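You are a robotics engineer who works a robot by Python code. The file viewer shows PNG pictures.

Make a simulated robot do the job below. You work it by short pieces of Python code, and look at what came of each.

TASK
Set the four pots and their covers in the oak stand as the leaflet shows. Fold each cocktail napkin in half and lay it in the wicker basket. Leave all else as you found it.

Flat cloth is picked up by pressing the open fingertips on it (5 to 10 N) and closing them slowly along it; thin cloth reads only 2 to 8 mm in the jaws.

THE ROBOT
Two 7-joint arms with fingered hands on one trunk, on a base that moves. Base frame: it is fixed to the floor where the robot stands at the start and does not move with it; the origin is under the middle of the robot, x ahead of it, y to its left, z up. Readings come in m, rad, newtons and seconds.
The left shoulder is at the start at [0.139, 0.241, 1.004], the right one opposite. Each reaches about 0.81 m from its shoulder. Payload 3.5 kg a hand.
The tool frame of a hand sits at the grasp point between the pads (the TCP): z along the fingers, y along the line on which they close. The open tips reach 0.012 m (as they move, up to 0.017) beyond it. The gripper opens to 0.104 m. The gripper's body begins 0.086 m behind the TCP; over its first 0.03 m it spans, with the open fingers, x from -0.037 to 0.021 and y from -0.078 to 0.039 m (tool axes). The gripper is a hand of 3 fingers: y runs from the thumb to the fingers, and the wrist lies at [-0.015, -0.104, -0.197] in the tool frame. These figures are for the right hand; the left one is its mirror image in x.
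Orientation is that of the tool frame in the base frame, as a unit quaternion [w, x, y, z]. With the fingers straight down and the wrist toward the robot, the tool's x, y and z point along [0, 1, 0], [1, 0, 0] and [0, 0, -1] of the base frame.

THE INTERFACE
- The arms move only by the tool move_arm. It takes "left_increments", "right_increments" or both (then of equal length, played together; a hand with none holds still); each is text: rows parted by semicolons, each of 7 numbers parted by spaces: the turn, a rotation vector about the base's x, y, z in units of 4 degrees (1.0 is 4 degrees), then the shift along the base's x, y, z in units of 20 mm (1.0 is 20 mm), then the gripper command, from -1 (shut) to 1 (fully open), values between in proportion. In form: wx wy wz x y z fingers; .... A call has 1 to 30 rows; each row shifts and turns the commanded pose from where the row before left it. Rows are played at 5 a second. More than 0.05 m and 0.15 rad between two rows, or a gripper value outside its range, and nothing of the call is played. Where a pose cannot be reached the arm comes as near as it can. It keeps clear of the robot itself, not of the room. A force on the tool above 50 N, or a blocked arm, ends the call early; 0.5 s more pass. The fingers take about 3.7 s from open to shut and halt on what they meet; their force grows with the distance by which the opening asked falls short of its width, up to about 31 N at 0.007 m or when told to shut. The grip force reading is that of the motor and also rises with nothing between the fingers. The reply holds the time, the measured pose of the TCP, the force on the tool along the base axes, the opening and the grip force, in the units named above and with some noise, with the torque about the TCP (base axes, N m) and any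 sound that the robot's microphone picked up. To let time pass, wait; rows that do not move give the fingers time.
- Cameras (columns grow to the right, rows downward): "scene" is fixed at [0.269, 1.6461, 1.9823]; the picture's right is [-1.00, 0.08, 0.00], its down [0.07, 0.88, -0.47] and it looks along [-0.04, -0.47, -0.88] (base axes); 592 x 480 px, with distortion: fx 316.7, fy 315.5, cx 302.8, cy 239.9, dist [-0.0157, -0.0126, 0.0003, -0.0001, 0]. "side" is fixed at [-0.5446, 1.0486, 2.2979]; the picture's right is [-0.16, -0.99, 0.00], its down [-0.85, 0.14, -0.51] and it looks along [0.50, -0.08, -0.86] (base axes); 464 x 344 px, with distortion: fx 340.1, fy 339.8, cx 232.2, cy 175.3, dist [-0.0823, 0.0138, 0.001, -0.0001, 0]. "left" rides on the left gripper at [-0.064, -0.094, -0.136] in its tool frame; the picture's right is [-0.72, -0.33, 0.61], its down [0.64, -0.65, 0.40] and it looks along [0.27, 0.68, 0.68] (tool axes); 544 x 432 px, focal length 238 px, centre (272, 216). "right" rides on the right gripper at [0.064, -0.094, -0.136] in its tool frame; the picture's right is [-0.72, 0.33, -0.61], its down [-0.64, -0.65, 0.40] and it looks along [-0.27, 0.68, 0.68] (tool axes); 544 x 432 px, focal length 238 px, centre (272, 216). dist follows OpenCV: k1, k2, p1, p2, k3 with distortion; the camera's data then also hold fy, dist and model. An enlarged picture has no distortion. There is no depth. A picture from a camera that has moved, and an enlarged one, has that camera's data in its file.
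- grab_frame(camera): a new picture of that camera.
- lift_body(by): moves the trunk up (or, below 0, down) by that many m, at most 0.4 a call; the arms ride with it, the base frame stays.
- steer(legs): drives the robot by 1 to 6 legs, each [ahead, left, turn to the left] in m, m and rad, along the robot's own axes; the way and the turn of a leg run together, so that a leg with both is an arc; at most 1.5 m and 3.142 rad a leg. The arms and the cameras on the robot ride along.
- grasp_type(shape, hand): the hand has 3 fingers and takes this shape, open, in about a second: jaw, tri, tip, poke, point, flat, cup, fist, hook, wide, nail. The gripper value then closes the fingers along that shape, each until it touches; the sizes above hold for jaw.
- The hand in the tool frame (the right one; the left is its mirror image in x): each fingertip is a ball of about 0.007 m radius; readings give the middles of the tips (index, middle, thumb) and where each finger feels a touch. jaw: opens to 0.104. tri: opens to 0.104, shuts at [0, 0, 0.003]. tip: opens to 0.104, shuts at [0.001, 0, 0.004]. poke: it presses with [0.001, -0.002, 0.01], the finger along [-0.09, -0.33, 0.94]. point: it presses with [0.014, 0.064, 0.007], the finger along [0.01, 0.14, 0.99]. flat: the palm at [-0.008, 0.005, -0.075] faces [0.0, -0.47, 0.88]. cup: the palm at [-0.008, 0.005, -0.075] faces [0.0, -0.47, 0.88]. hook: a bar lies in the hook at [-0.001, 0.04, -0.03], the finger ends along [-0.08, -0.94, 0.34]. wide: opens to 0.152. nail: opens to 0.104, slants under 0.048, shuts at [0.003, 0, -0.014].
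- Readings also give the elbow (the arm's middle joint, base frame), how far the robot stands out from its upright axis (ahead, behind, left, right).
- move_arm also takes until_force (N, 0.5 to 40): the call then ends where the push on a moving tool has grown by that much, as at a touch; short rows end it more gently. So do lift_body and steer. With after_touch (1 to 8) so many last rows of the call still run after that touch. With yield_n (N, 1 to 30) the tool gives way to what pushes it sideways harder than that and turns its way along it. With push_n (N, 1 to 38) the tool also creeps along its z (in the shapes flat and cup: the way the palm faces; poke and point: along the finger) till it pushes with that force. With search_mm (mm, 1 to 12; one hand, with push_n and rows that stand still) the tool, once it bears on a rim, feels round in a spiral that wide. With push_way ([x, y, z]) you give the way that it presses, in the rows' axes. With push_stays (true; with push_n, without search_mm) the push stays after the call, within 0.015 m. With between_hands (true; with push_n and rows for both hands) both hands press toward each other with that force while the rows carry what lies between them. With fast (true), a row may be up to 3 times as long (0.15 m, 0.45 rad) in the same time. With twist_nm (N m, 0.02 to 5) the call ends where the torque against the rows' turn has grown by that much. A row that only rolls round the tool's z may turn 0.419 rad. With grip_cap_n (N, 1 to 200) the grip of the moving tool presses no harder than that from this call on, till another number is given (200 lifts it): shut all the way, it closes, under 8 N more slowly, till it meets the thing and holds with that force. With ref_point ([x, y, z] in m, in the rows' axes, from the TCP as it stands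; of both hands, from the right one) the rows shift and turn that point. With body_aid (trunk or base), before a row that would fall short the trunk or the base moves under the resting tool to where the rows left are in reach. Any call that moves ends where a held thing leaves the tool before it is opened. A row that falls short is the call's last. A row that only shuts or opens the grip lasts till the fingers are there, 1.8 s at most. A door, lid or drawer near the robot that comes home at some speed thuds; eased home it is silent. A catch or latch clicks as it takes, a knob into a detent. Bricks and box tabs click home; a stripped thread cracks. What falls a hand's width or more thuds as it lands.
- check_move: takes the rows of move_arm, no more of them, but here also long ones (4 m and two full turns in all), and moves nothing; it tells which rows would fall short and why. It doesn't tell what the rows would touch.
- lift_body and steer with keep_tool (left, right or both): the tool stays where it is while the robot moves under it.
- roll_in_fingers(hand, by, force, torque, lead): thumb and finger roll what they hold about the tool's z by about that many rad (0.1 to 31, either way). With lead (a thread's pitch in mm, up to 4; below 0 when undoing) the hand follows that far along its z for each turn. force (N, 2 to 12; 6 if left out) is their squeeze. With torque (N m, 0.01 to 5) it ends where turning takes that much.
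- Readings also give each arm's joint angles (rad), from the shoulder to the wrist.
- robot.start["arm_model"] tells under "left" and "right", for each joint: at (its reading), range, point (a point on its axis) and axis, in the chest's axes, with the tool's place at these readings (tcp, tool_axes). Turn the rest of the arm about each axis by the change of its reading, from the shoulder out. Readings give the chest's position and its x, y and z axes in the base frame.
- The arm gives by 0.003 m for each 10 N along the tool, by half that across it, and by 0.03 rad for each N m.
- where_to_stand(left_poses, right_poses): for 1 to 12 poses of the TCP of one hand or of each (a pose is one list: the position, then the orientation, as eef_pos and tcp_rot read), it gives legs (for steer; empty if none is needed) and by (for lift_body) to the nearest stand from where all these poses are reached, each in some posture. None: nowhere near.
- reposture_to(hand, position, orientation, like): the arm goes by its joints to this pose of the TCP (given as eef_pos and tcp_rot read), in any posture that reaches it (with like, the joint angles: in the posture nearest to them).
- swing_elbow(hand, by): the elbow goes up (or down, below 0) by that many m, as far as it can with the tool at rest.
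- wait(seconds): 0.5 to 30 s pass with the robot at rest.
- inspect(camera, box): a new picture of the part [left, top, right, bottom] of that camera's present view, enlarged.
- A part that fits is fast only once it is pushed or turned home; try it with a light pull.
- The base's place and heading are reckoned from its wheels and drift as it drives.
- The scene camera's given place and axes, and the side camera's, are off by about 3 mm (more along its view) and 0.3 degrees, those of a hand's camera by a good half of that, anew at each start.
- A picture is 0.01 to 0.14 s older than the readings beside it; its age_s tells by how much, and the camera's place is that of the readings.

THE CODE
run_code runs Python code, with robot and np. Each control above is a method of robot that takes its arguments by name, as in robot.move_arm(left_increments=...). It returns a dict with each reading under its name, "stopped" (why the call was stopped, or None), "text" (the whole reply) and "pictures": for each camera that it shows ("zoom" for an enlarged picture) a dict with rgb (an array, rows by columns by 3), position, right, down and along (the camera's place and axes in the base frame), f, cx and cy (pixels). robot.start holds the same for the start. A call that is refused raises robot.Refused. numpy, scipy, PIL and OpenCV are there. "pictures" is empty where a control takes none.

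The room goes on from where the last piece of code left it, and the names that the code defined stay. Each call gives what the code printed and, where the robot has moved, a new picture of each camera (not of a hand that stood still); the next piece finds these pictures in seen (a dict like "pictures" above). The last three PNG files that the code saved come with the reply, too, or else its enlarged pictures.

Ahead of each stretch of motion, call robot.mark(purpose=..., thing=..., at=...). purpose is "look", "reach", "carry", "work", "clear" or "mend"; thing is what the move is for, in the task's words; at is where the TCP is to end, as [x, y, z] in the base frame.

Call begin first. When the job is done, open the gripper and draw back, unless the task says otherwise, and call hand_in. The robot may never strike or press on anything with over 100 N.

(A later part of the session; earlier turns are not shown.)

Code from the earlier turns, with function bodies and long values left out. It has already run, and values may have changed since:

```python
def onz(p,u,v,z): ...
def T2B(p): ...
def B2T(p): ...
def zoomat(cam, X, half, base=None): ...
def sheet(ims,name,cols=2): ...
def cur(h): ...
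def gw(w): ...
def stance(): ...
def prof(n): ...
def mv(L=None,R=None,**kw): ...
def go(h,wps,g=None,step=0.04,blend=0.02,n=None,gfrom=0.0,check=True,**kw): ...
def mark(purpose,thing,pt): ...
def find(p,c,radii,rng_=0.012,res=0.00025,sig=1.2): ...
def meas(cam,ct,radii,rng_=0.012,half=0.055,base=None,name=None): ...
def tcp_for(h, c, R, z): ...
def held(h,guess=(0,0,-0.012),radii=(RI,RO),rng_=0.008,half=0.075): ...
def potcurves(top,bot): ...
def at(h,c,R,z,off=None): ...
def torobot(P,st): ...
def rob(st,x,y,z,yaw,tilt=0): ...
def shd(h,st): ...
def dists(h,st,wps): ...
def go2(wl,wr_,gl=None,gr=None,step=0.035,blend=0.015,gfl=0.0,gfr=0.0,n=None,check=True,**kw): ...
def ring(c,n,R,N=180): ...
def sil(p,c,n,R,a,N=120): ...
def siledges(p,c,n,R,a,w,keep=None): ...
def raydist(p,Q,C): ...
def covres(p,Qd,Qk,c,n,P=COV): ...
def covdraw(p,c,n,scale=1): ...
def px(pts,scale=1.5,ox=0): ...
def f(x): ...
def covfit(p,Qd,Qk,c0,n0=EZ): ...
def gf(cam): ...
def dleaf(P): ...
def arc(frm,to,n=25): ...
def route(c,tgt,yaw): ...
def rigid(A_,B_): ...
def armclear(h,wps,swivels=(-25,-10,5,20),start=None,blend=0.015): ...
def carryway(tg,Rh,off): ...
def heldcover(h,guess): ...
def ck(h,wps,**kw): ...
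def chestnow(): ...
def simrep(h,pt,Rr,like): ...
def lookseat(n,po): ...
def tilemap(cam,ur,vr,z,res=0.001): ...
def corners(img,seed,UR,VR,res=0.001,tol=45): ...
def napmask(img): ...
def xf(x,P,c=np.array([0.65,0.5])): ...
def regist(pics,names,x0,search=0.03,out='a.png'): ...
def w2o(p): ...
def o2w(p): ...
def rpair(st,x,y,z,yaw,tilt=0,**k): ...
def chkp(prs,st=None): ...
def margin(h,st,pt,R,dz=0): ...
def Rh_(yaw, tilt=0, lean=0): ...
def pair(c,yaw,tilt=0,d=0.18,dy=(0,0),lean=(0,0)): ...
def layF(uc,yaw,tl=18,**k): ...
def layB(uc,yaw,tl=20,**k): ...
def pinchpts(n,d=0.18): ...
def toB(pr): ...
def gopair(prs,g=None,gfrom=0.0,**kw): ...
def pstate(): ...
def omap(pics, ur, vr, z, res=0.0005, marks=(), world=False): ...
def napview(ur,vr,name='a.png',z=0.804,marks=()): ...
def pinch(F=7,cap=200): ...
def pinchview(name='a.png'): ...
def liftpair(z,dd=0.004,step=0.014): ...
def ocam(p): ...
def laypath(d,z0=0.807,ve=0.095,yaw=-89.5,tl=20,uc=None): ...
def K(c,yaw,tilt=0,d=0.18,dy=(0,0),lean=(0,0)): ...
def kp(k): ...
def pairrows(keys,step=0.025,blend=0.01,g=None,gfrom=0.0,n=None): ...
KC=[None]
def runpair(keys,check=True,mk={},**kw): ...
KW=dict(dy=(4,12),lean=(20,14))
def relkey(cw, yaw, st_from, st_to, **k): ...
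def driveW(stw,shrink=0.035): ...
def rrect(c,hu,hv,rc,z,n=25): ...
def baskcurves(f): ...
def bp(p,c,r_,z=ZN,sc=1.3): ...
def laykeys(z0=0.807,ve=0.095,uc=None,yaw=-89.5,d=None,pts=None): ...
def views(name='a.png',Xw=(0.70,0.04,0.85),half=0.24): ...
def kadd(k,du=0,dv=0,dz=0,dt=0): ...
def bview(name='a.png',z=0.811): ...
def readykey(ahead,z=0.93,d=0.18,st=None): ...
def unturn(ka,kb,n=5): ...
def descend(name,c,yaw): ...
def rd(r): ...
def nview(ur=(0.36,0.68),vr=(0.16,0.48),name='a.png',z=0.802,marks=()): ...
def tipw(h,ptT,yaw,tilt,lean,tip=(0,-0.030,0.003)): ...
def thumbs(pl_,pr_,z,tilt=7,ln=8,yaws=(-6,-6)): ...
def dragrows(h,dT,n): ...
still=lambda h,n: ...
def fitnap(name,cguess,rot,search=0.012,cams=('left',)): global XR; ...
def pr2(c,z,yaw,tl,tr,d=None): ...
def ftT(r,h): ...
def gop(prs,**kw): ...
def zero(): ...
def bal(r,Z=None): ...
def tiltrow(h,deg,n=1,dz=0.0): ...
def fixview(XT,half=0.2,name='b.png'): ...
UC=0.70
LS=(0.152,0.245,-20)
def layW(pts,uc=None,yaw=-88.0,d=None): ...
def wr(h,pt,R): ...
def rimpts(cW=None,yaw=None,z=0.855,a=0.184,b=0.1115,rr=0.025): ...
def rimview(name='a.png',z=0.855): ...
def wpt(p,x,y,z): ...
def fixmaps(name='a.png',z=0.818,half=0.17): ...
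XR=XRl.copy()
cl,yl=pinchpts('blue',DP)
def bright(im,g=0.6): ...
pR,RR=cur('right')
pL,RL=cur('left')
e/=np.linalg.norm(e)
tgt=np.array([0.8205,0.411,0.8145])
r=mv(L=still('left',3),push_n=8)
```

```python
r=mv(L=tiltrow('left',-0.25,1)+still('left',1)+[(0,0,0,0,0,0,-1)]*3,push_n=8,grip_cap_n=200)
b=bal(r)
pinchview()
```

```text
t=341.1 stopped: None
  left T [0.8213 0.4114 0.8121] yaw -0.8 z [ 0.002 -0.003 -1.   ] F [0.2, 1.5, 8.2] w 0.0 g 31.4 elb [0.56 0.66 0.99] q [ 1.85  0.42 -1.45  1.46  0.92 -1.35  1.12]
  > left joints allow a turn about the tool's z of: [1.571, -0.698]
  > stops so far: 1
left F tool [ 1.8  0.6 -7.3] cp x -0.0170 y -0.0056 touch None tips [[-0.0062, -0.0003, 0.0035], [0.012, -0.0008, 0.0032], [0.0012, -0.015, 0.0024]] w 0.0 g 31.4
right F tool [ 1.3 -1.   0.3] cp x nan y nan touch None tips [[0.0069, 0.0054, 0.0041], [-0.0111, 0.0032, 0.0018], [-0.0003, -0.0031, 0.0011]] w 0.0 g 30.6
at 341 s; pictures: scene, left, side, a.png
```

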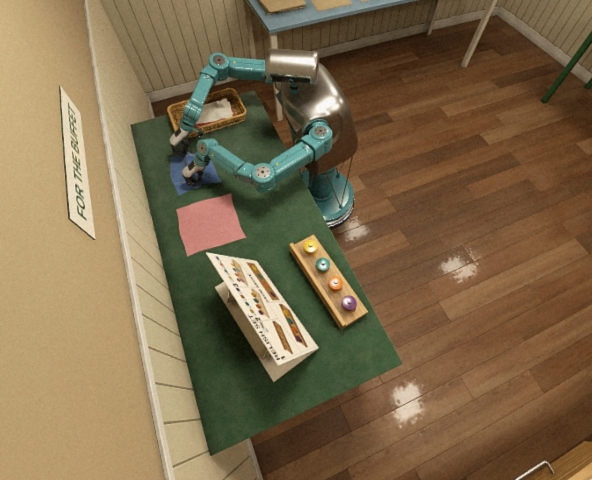

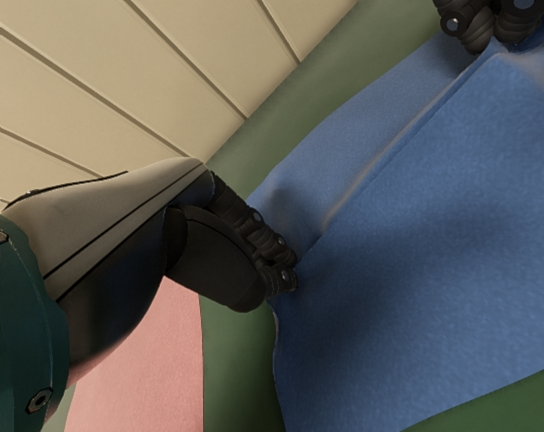

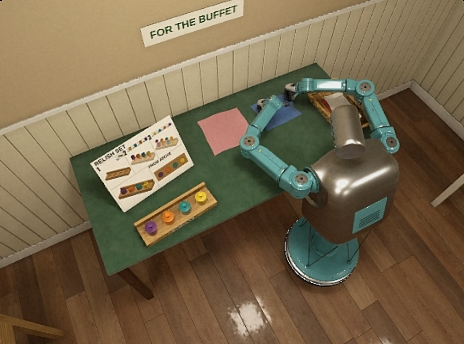

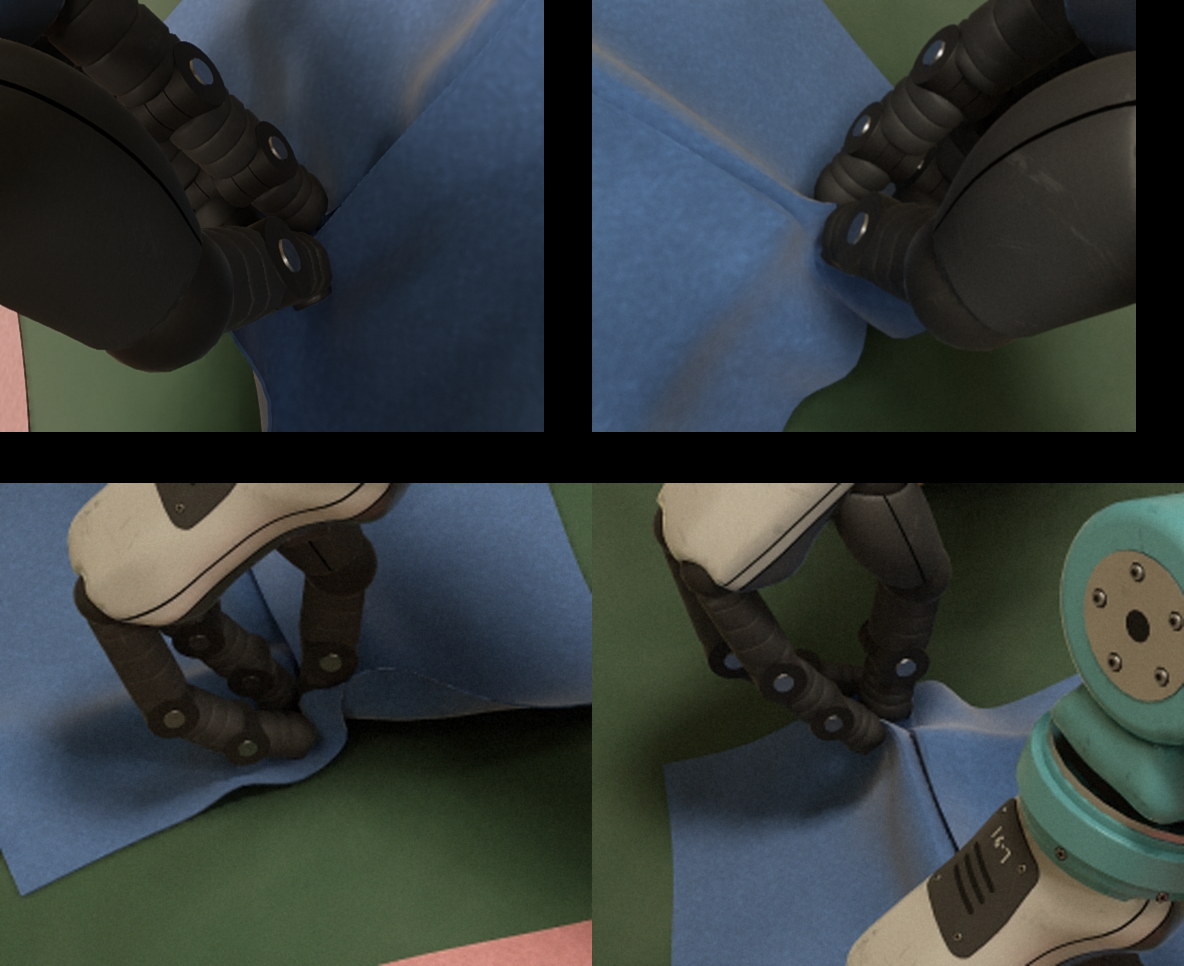

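```python
pR,RR=cur('right'); pL,RL=cur('left')
print(B2T(pL),B2T(pR))
mark('work','blue cocktail napkin',[0.822,0.323,0.96])
go('left',[(pL+np.array([0,0,0.034]),RL)],step=0.009)
pinchview()
```

```text
[0.8213 0.4114 0.8121] [0.8241 0.2375 0.8398]
t=342.9 stopped: None
  left T [0.8206 0.4104 0.842 ] yaw -0.8 z [-0.    -0.003 -1.   ] F [-0.3, -0.4, -0.1] w 0.0 g 31.1 elb [0.56 0.66 1.  ] q [ 1.89  0.41 -1.42  1.45  0.96 -1.4   1.09]
  > left joints allow a turn about the tool's z of: [1.571, -1.222]
  > stops so far: 1
at 343 s; pictures: scene, left, side, a.png
```

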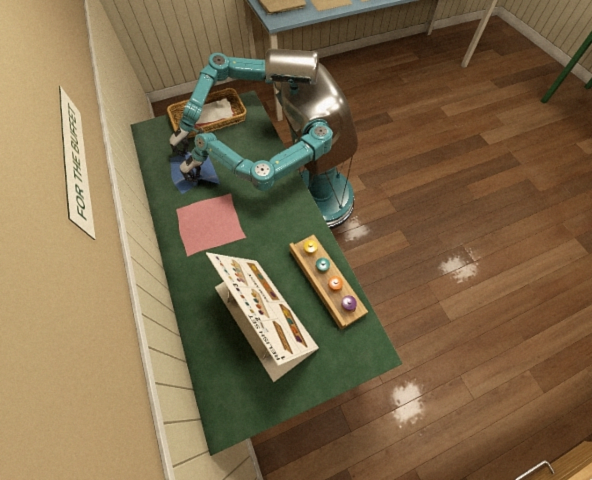

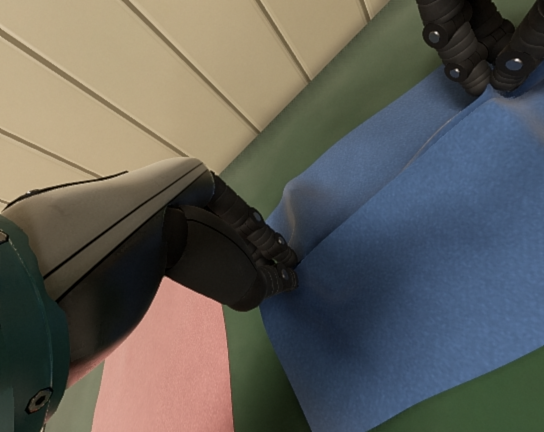

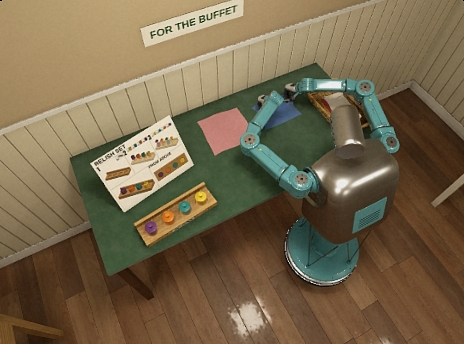

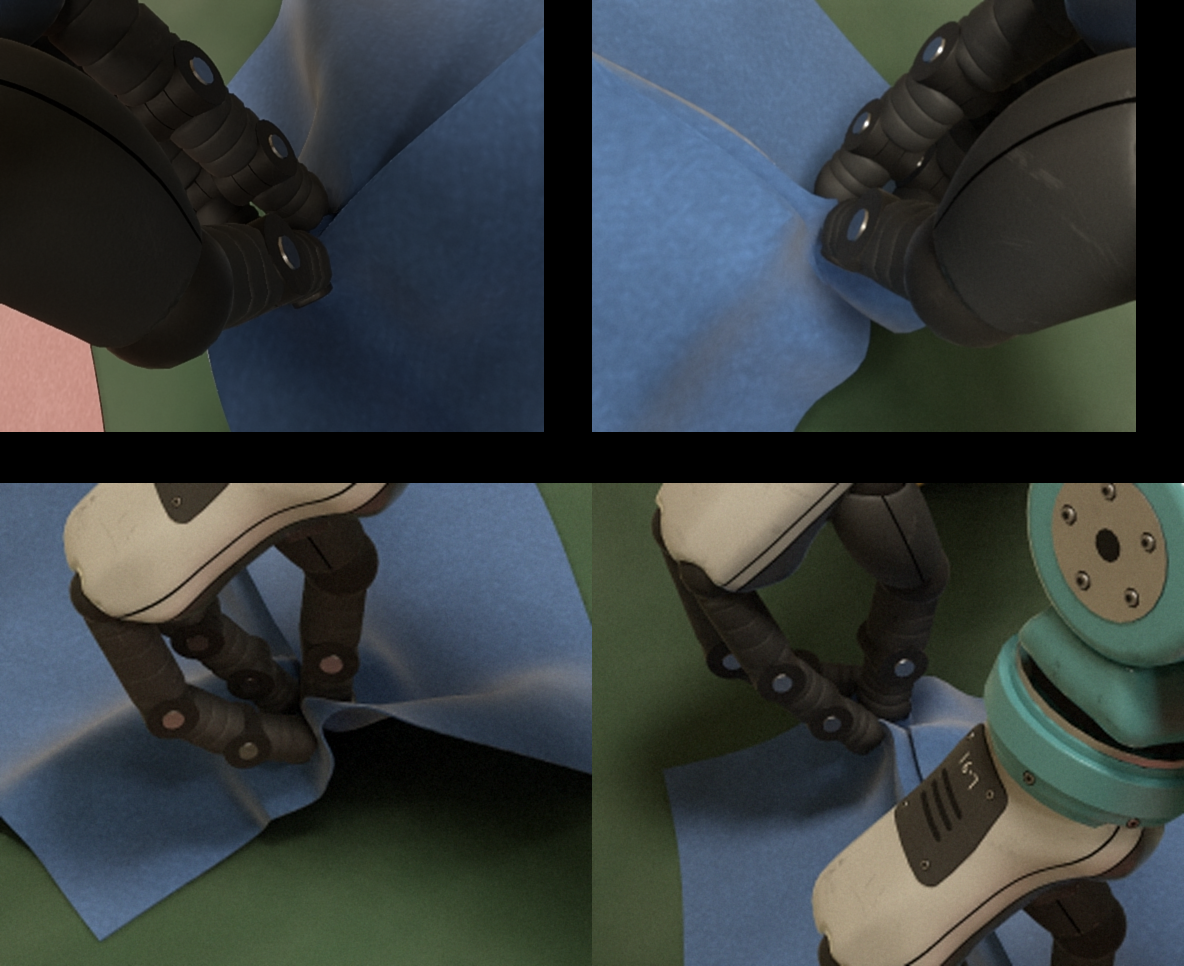

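```python
cc,yy,dd=pstate(); print(cc,yy,dd)
d0=dd
kk=K([cc[0],cc[1],0.96],yy,0,d=d0)
gopair([kp(kk)],step=0.014)
KC[0]=kk.copy()
fixview([cc[0],cc[1],0.89],0.16)
```

```text
[0.8226 0.3237 0.8408] 1.2649616120741032 0.17344284361137538
t=345.5 stopped: None
  left T [0.8204 0.4104 0.9599] yaw 1.3 z [-0.002 -0.004 -1.   ] F [-0.1, -0.6, 0.0] w 0.0 g 31.0 elb [0.56 0.64 1.06] q [ 2.09  0.34 -1.32  1.3   1.1  -1.57  0.99]
  right T [0.8245 0.2364 0.9603] yaw 1.2 z [ 0.  0. -1.] F [-0.6, 0.8, -0.6] w 0.0 g 30.9 elb [0.51 0.04 1.12] q [ 2.33  0.26 -1.75  1.16  1.49 -1.23  0.86]
  > left joints allow a turn about the tool's z of: [1.396, -1.047]
  > right joints allow a turn about the tool's z of: [1.047, -1.047]
  > stops so far: 1
at 346 s; pictures: scene, right, left, side, b.png
```

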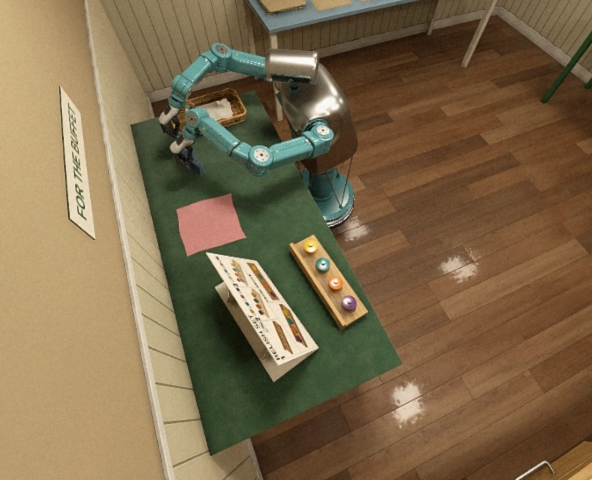

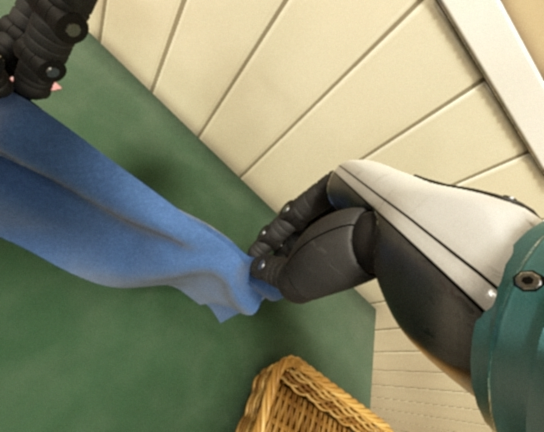

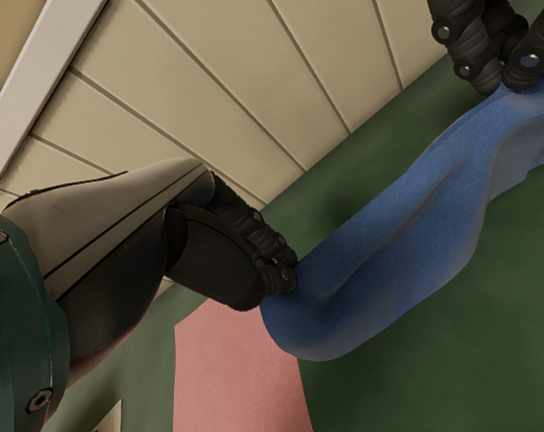

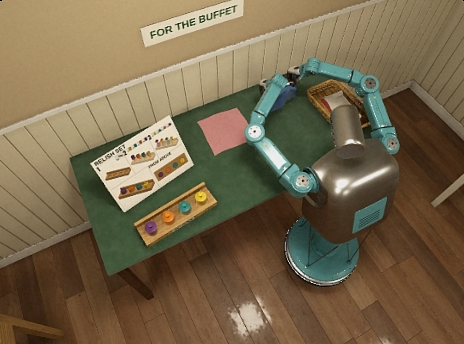

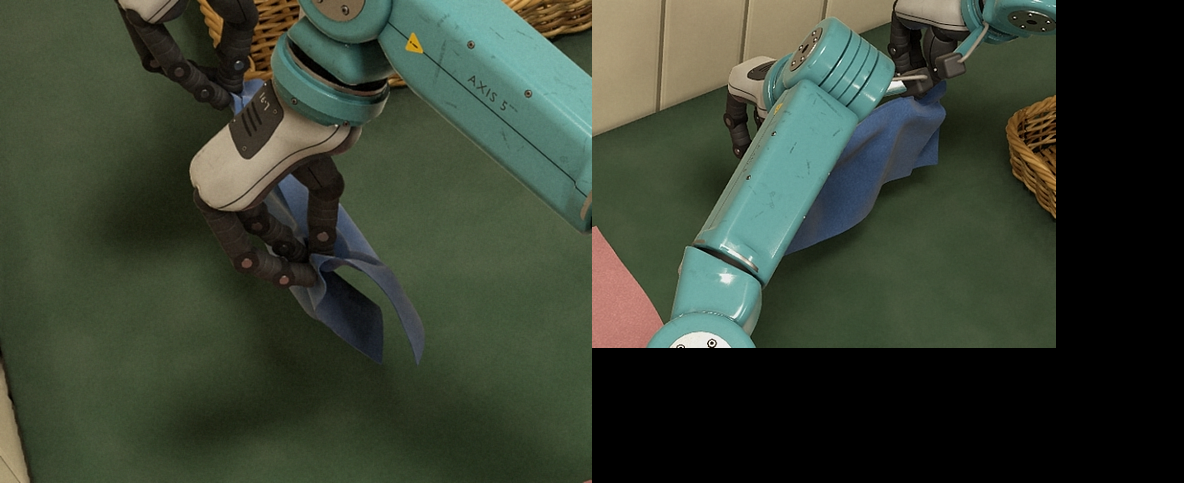

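```python
Xb=T2B(o2w([0.80,0.27,0.88]))
a1=zoomat('side',Xb,0.10)['rgb']
z1=robot.inspect(camera='right',box=[60,170,330,380])['pictures']['zoom']['rgb']
z2=robot.inspect(camera='left',box=[244,70,544,380])['pictures']['zoom']['rgb']
a2=zoomat('scene',T2B(o2w([0.82,0.36,0.88])),0.09)['rgb']
sheet([bright(i,0.7) for i in [a1,a2,z2,z1]],'a.png',2)
```

```text
at 346 s; pictures: a.png
```

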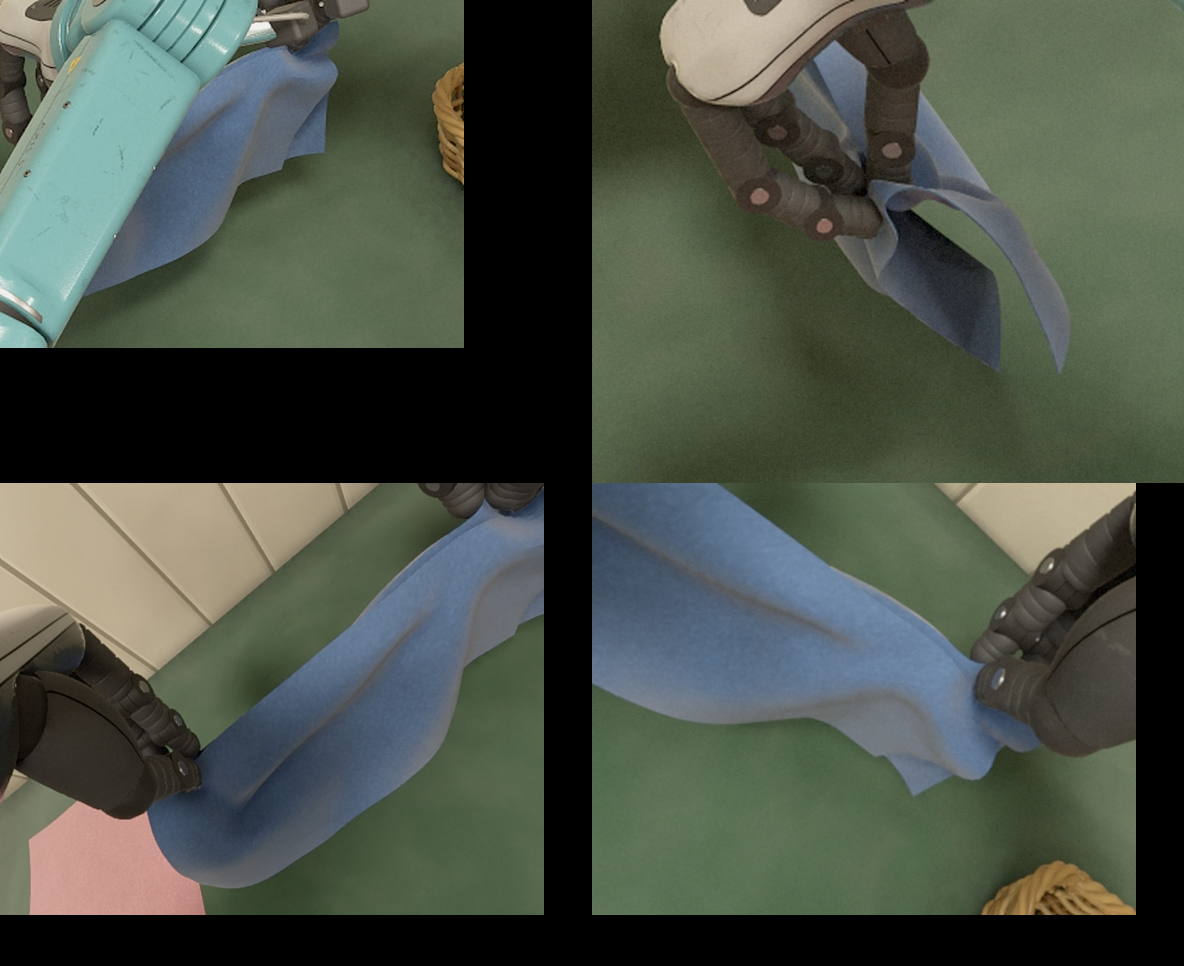

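```python
d0=0.176
kt=relkey([UC,0.115,1.0],-88.0,stance(),LS,d=d0,**KW)
print(kt)
mark('carry','blue cocktail napkin',w2o([UC,-0.018,0.848]))
kmid=KC[0]+(kt-KC[0])*0.35; kmid[2]=0.995
runpair([kmid,kt],step=0.02)
```

```text
[  0.681    0.381    1.     -71.6228   0.       0.176    4.      12.
  20.      14.    ]
t=351.3 stopped: None
  left T [0.7647 0.4092 0.9999] yaw -67.8 z [ 0.319  0.128 -0.939] F [0.9, -0.7, -0.4] w 0.0 g 31.3 elb [0.55 0.7  1.06] q [ 2.08  0.54 -1.18  1.55  1.46 -1.37 -0.2 ]
  right T [0.5973 0.3535 1.    ] yaw -59.3 z [ 0.206  0.129 -0.97 ] F [0.1, 0.4, -1.1] w 0.0 g 31.7 elb [0.46 0.13 1.21] q [ 2.71 -0.05 -1.68  1.64  1.83 -1.83  2.61]
  > left joints allow a turn about the tool's z of: [1.222, -0.524]
  > right joints allow a turn about the tool's z of: [1.047, -5.236]
  > stops so far: 1
at 351 s; pictures: scene, right, left, side
```

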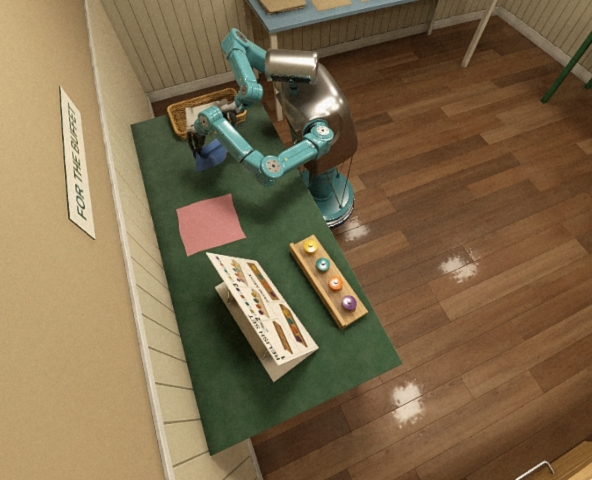

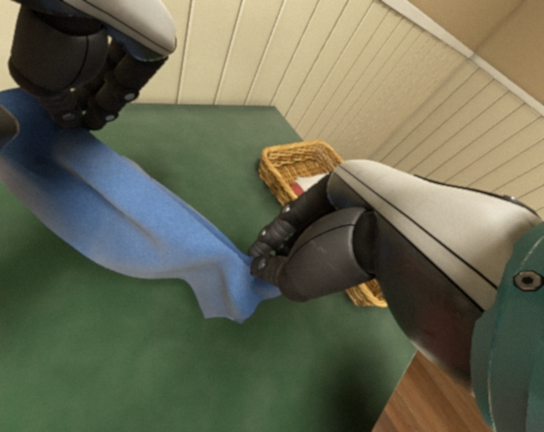

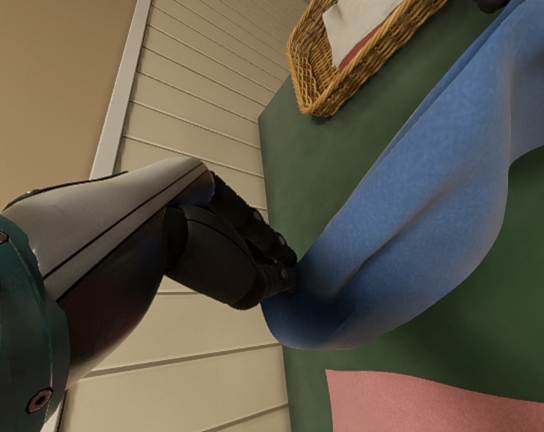

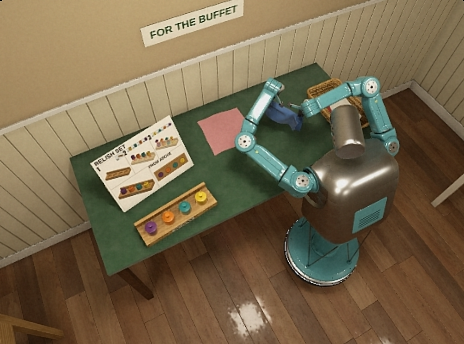

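```python
driveW(LS)
rimview()
fixview(KC[0][:3]-np.array([0,0,0.07]),0.16)
```

```text
t=354.0 stopped: None
  left T [0.7257 0.1155 0.9999] yaw -85.5 z [ 0.343  0.025 -0.939] F [0.5, -1.0, 0.2] w 0.0 g 30.7 elb [0.61 0.46 1.06] q [ 2.08  0.54 -1.18  1.55  1.46 -1.37 -0.2 ]
  right T [0.5487 0.1135 1.0006] yaw -77.1 z [ 0.236  0.059 -0.97 ] F [0.8, 0.2, -1.1] w 0.0 g 30.9 elb [ 0.35 -0.05  1.22] q [ 2.72 -0.05 -1.68  1.64  1.83 -1.83  2.61]
  > stops so far: 1
stance [  0.0909   0.2592 -21.3963] [0.0025, 0.2747, -0.049] [0.1245, 0.2688, 1.0083] [0.67, 0.24, 0.45, 0.3]
world stance by old registration [0.15   0.2485 0.    ] -19.363192795154312
at 355 s; pictures: scene, right, left, side, a.png, b.png
```

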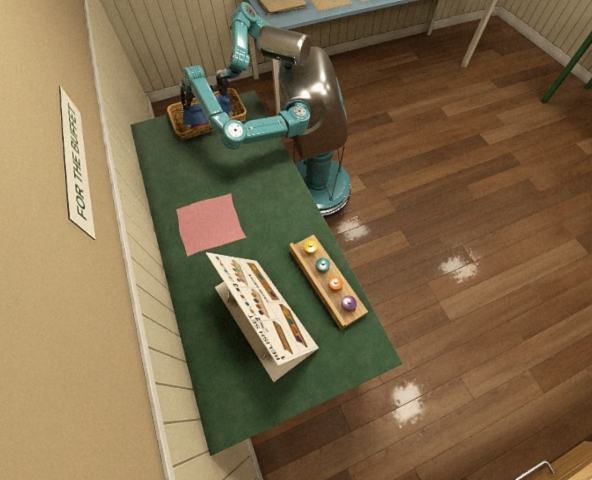

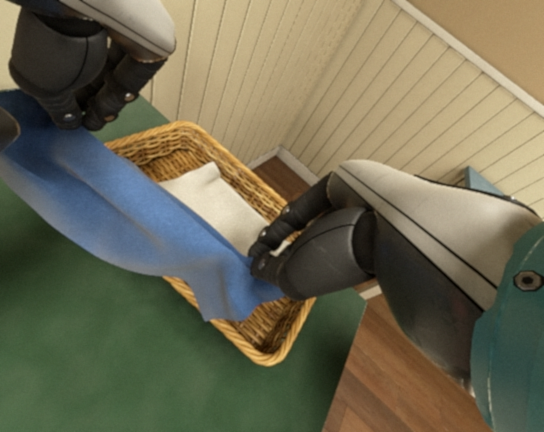

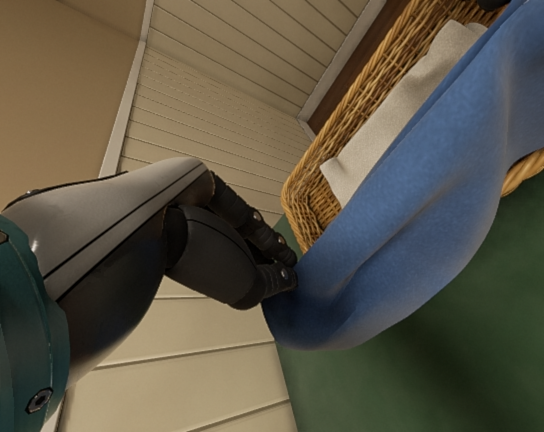

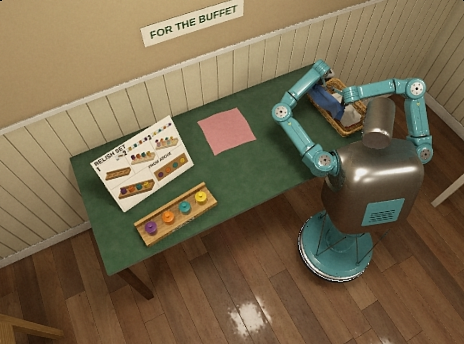

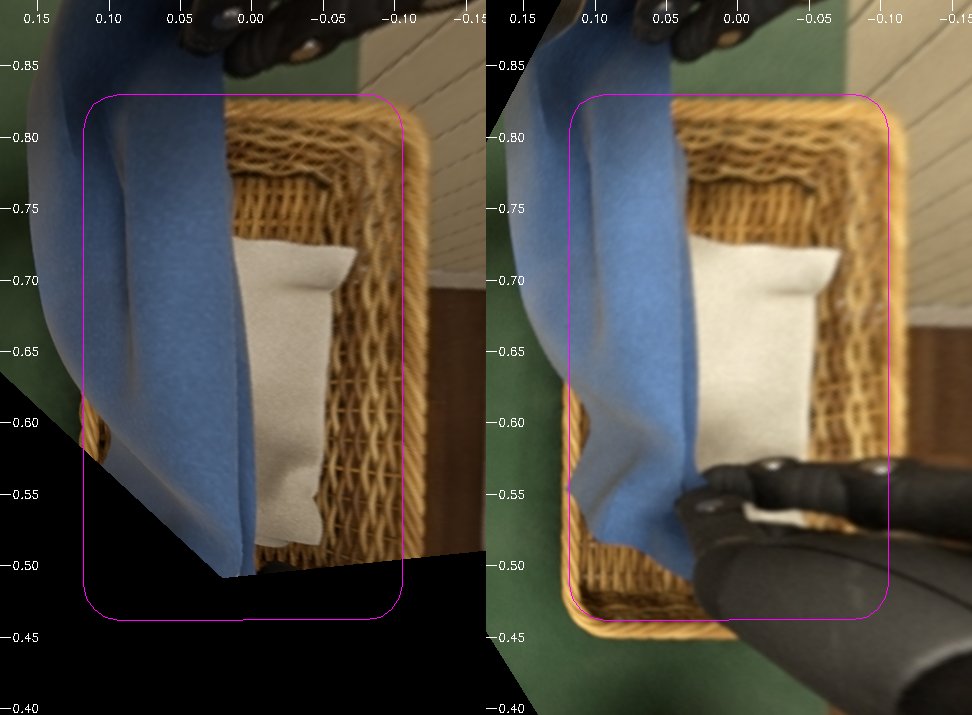

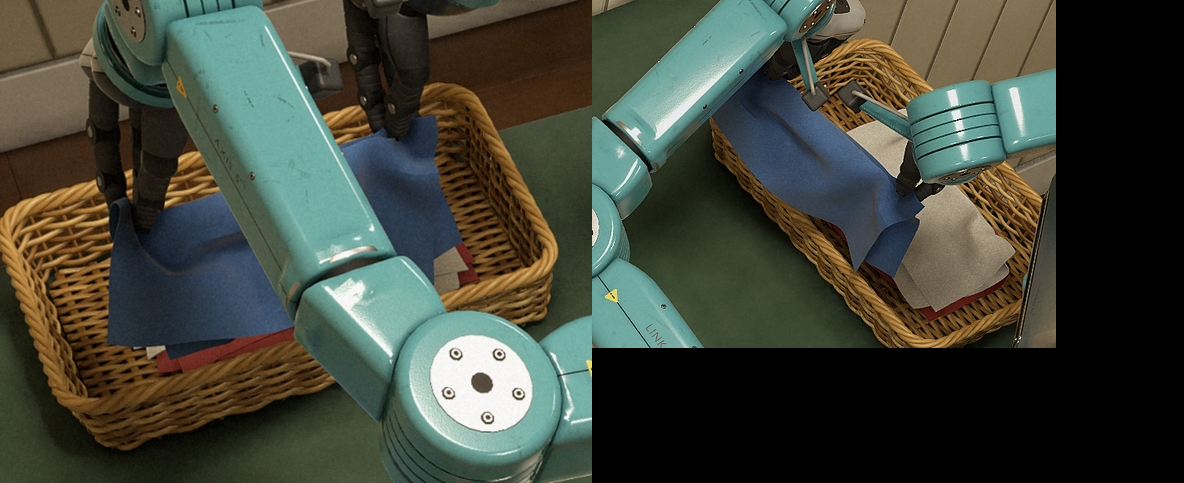

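```python
XR[:2]+=np.array([-0.008,-0.005])
print(o2w(pstate()[0]), o2w(np.r_[stance()[:2],0]))
PW=[(0.138,0.952,0),(0.085,0.925,-5),(0.03,0.89,-12),(-0.018,0.848,-19)]
ks=layW(PW)
print(chkp([kp(k) for k in ks+layW([(-0.038,0.848,-8),(-0.04,0.88,-8)])]))
```

```text
[0.709  0.1285 1.0002] [0.1579 0.2537 0.    ]
every row is in reach
at 356 s; pictures: scene, side
```

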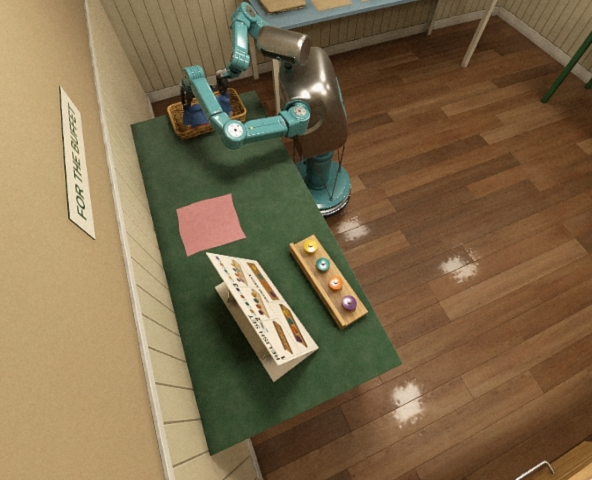

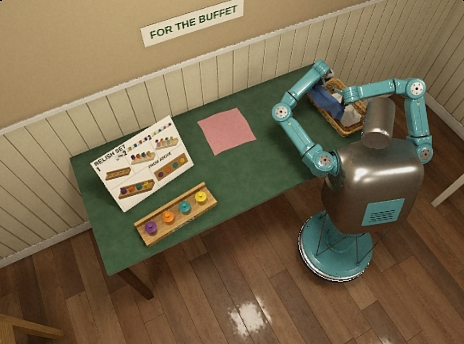

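```python
PW=[(0.148,0.985,0),(0.146,0.953,0),(0.085,0.925,-5),(0.03,0.89,-12),(-0.018,0.848,-19)]
ks=layW(PW)
print(chkp([kp(k) for k in ks]))
runpair(ks[:3],step=0.013)
fixview(ks[2][:3]-np.array([0,0,0.06]),0.16)
```

```text
every row is in reach
t=360.0 stopped: None
  left T [0.7152 0.0721 0.9251] yaw -84.4 z [ 0.338  0.107 -0.935] F [0.9, -1.0, -0.1] w 0.0 g 30.8 elb [0.61 0.42 1.03] q [ 1.99  0.42 -1.27  1.54  1.32 -1.33 -0.1 ]
  right T [0.5391 0.0717 0.9251] yaw -77.1 z [ 0.22   0.137 -0.966] F [0.5, 0.5, -0.6] w 0.0 g 30.7 elb [ 0.36 -0.11  1.18] q [ 2.57  0.11 -1.75  1.92  1.72 -1.7   2.76]
  > left joints allow a turn about the tool's z of: [1.222, -0.524]
  > right joints allow a turn about the tool's z of: [1.047, -2.094]
  > stops so far: 1
at 360 s; pictures: scene, right, left, side, b.png
```

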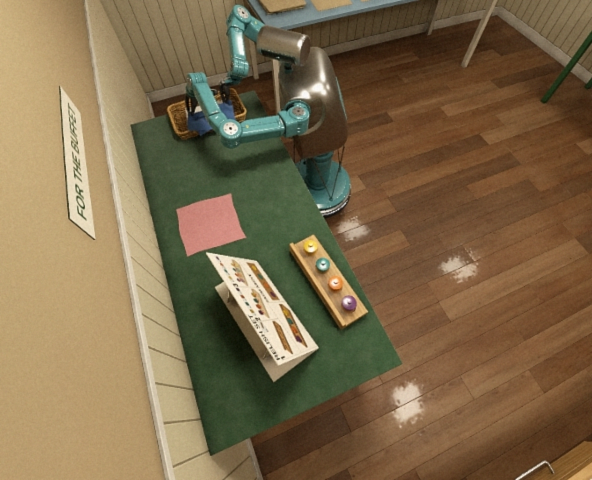

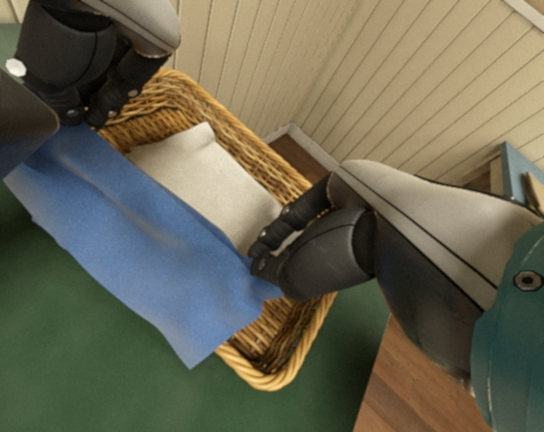

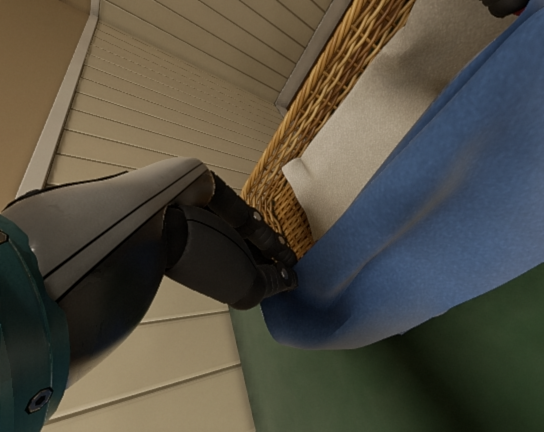

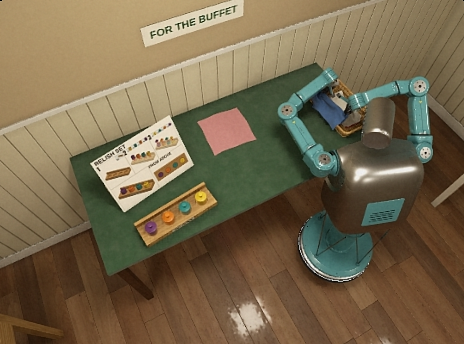

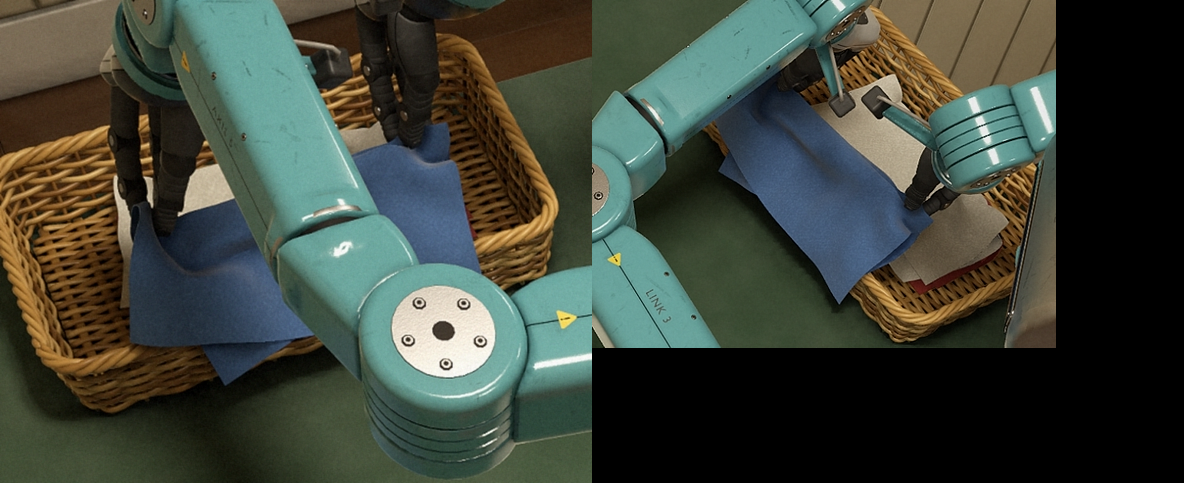

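```python
zs=zoomat('scene',T2B(np.array([0.78,0.12,0.87])),0.08)
zd=zoomat('side',T2B(np.array([0.76,0.13,0.86])),0.08)
zd2=zoomat('side',T2B(np.array([0.60,0.11,0.87])),0.08)
z2=robot.inspect(camera='left',box=[244,230,484,400])['pictures']['zoom']['rgb']
sheet([bright(i,0.7) for i in [zs['rgb'],zd['rgb'],z2,zd2['rgb']]],'a.png',2)
```

```text
at 360 s; pictures: a.png
```

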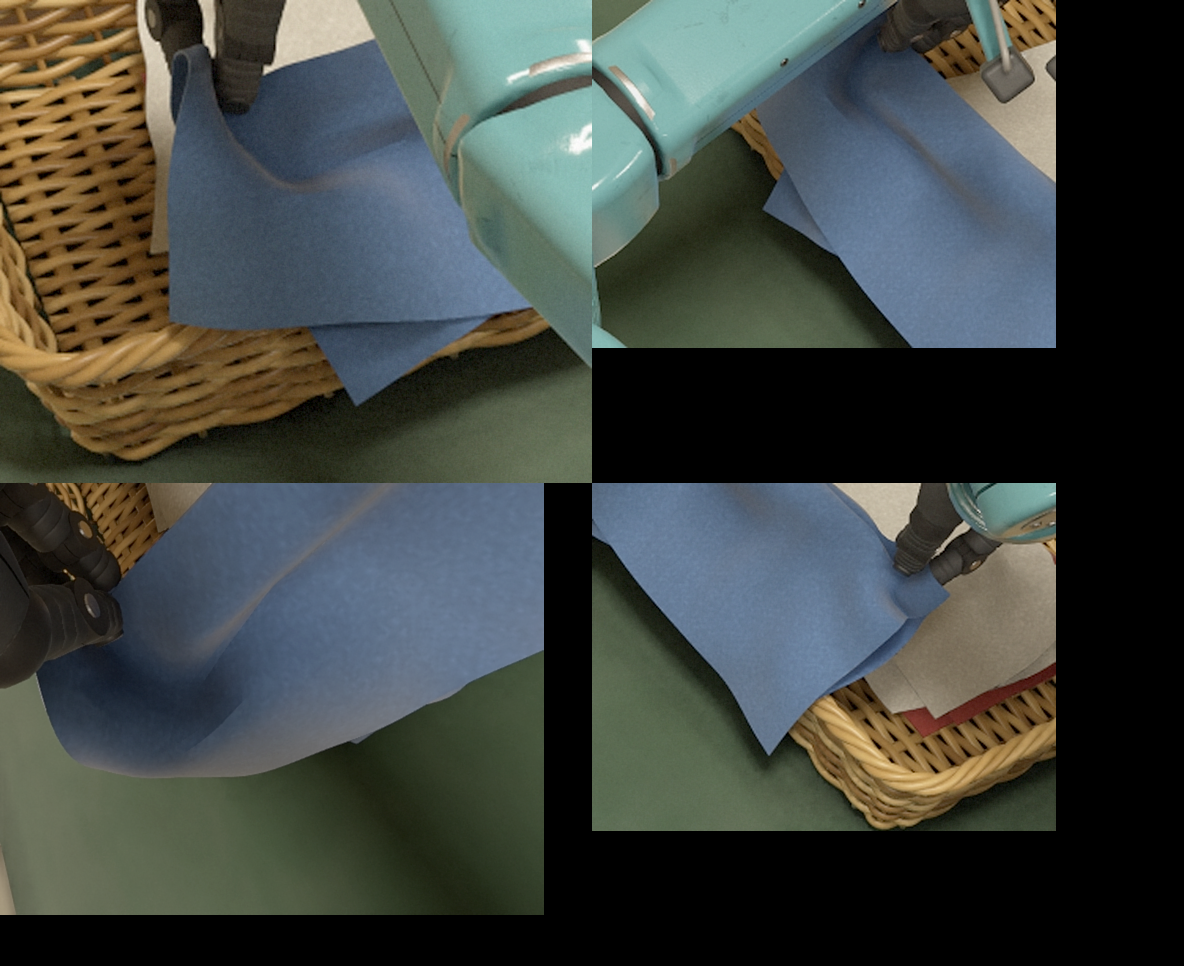

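```python
def endviews(name='a.png'):
    zs=zoomat('scene',T2B(np.array([0.76,0.10,0.86])),0.10)
    zd=zoomat('side',T2B(np.array([0.68,0.10,0.86])),0.15)
    sheet([bright(i,0.7) for i in [zs['rgb'],zd['rgb']]],name,2)
    return zs,zd
zs,zd=endviews('b.png')
kA=layW([(0.082,0.918,-6)],uc=0.672)
print(chkp([kp(k) for k in kA]))
mark('mend','blue cocktail napkin',kA[0][:3])
runpair(kA,step=0.006)
zs,zd=endviews()
```

```text
every row is in reach
t=362.1 stopped: None
  left T [0.6866 0.0693 0.9176] yaw -83.9 z [ 0.327  0.131 -0.936] F [1.1, -1.2, -0.5] w 0.0 g 31.0 elb [0.61 0.41 1.03] q [ 2.01  0.41 -1.31  1.63  1.31 -1.35  0.01]
  right T [0.51   0.069  0.9182] yaw -76.5 z [ 0.21   0.152 -0.966] F [0.7, 0.2, -1.3] w 0.0 g 31.1 elb [ 0.35 -0.12  1.18] q [ 2.58  0.16 -1.72  2.04  1.75 -1.7   2.83]
  > left joints allow a turn about the tool's z of: [1.396, -0.524]
  > right joints allow a turn about the tool's z of: [1.047, -2.094]
  > stops so far: 1
at 362 s; pictures: scene, right, left, side, b.png, a.png
```

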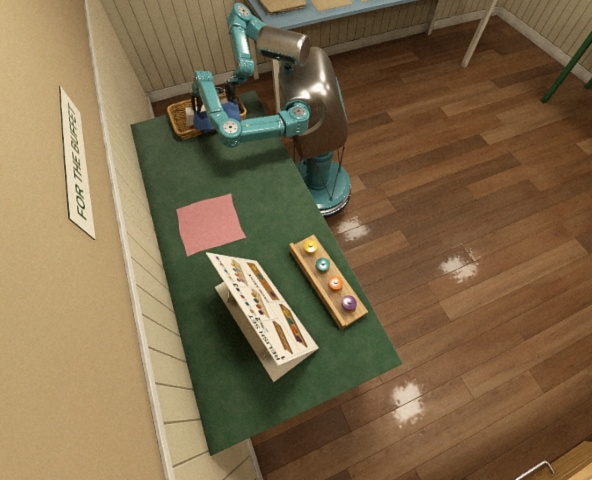

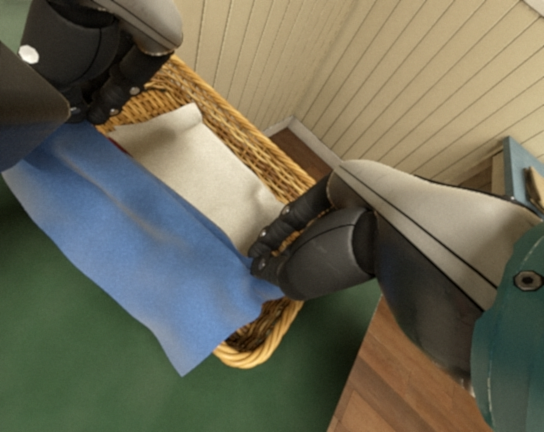

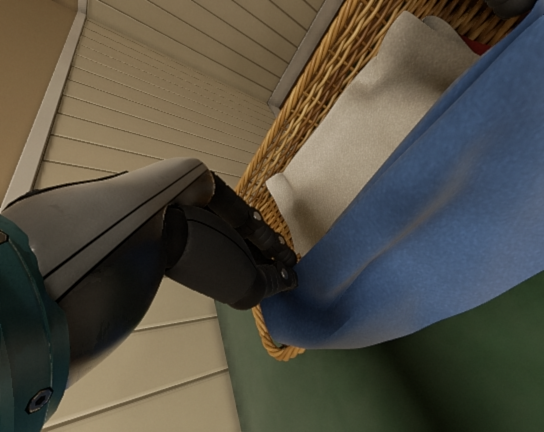

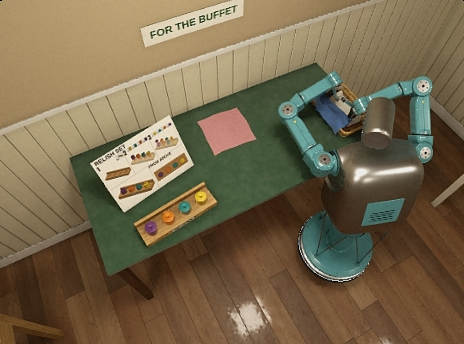

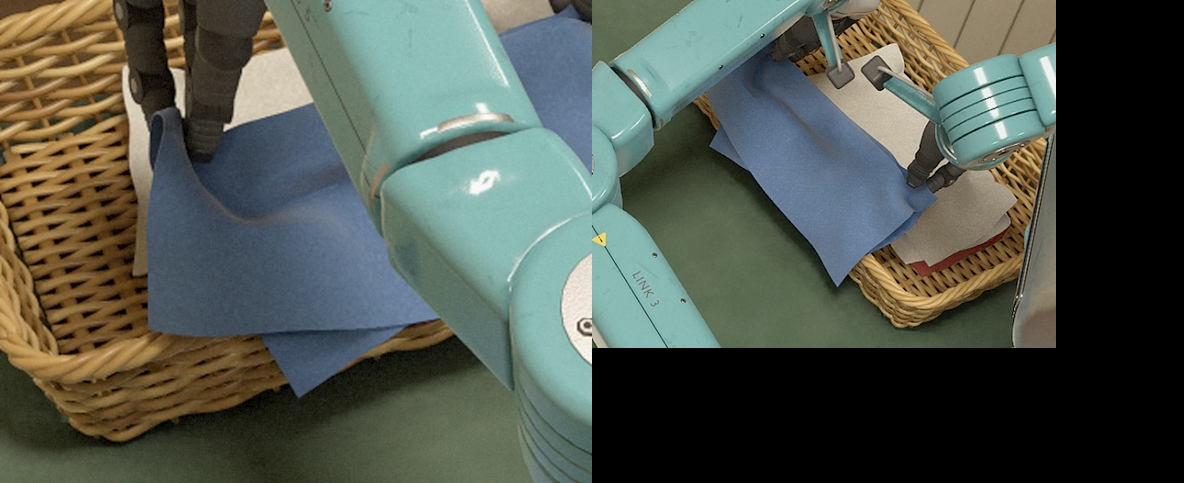

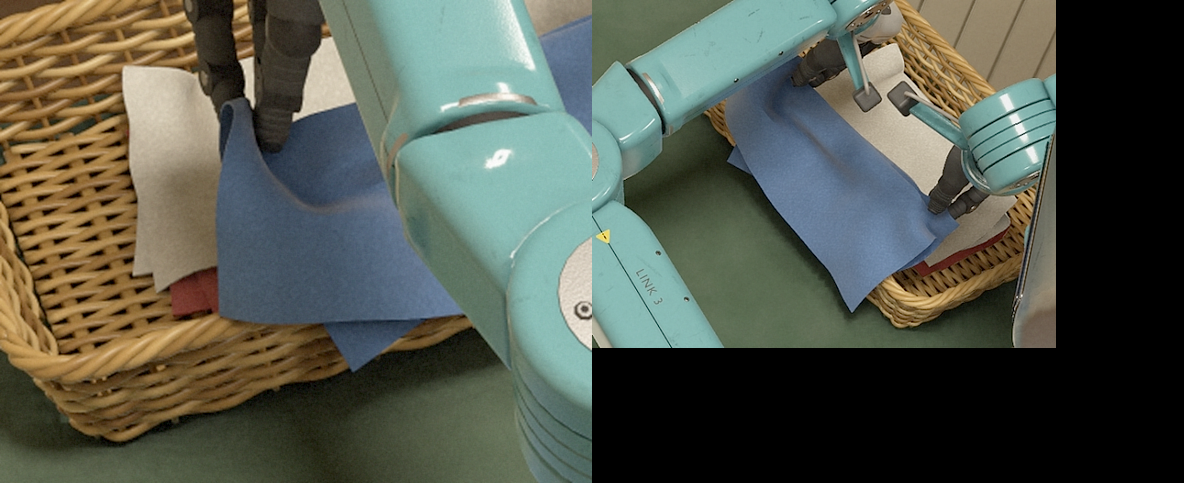

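```python
ps=gf('scene')
print('leg of other table',np.round(B2T(onz(ps,277,118,0.0)),2),np.round(B2T(onz(ps,425,42,0.0)),2),'corner',np.round(B2T(onz(ps,265,30,0.75)),2))
PA=[(-0.06,0.995,0),(-0.135,0.985,5),(-0.135,0.953,5),(-0.06,0.925,8),(0.0,0.89,12),(0.048,0.85,16),(0.062,0.85,10),(0.06,0.89,5)]
for LS_ in [(0.152,0.145,-20),(0.152,0.16,-20),(0.15,0.175,-20),(0.15,0.19,-25)]:
    prs=[kp(K([0.70,v,z],-88,t,d=d0,**KW)) for v,z,t in PA]
    print(LS_,[[round(float(margin(h,LS_,p_[i][0],p_[i][1])),2) for p_ in prs] for i,h in enumerate(('left','right'))])
    print(chkp(prs,LS_))
```

```text
leg of other table [ 0.09 -0.73  0.  ] [-1.81 -1.23  0.  ] corner [ 0.12 -0.76  0.75]
(0.152, 0.145, -20) [[0.52, 0.34, 0.39, 0.75, 1.01, 0.91, 0.91, 0.97], [0.41, 0.5, 0.52, 0.31, 0.1, -0.09, -0.06, 0.02]]
every row is in reach
(0.152, 0.16, -20) [[0.47, 0.28, 0.33, 0.7, 0.97, 0.95, 0.94, 1.0], [0.44, 0.53, 0.55, 0.35, 0.14, -0.04, -0.01, 0.07]]
every row is in reach
(0.15, 0.175, -20) [[0.41, 0.21, 0.26, 0.64, 0.91, 0.99, 0.98, 1.02], [0.47, 0.55, 0.58, 0.39, 0.17, -0.01, 0.03, 0.1]]
every row is in reach
(0.15, 0.19, -25) [[0.48, 0.29, 0.34, 0.72, 1.0, 0.9, 0.89, 0.96], [0.44, 0.53, 0.55, 0.35, 0.14, -0.04, -0.02, 0.06]]
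every row is in reach
at 362 s; pictures: scene, side
```

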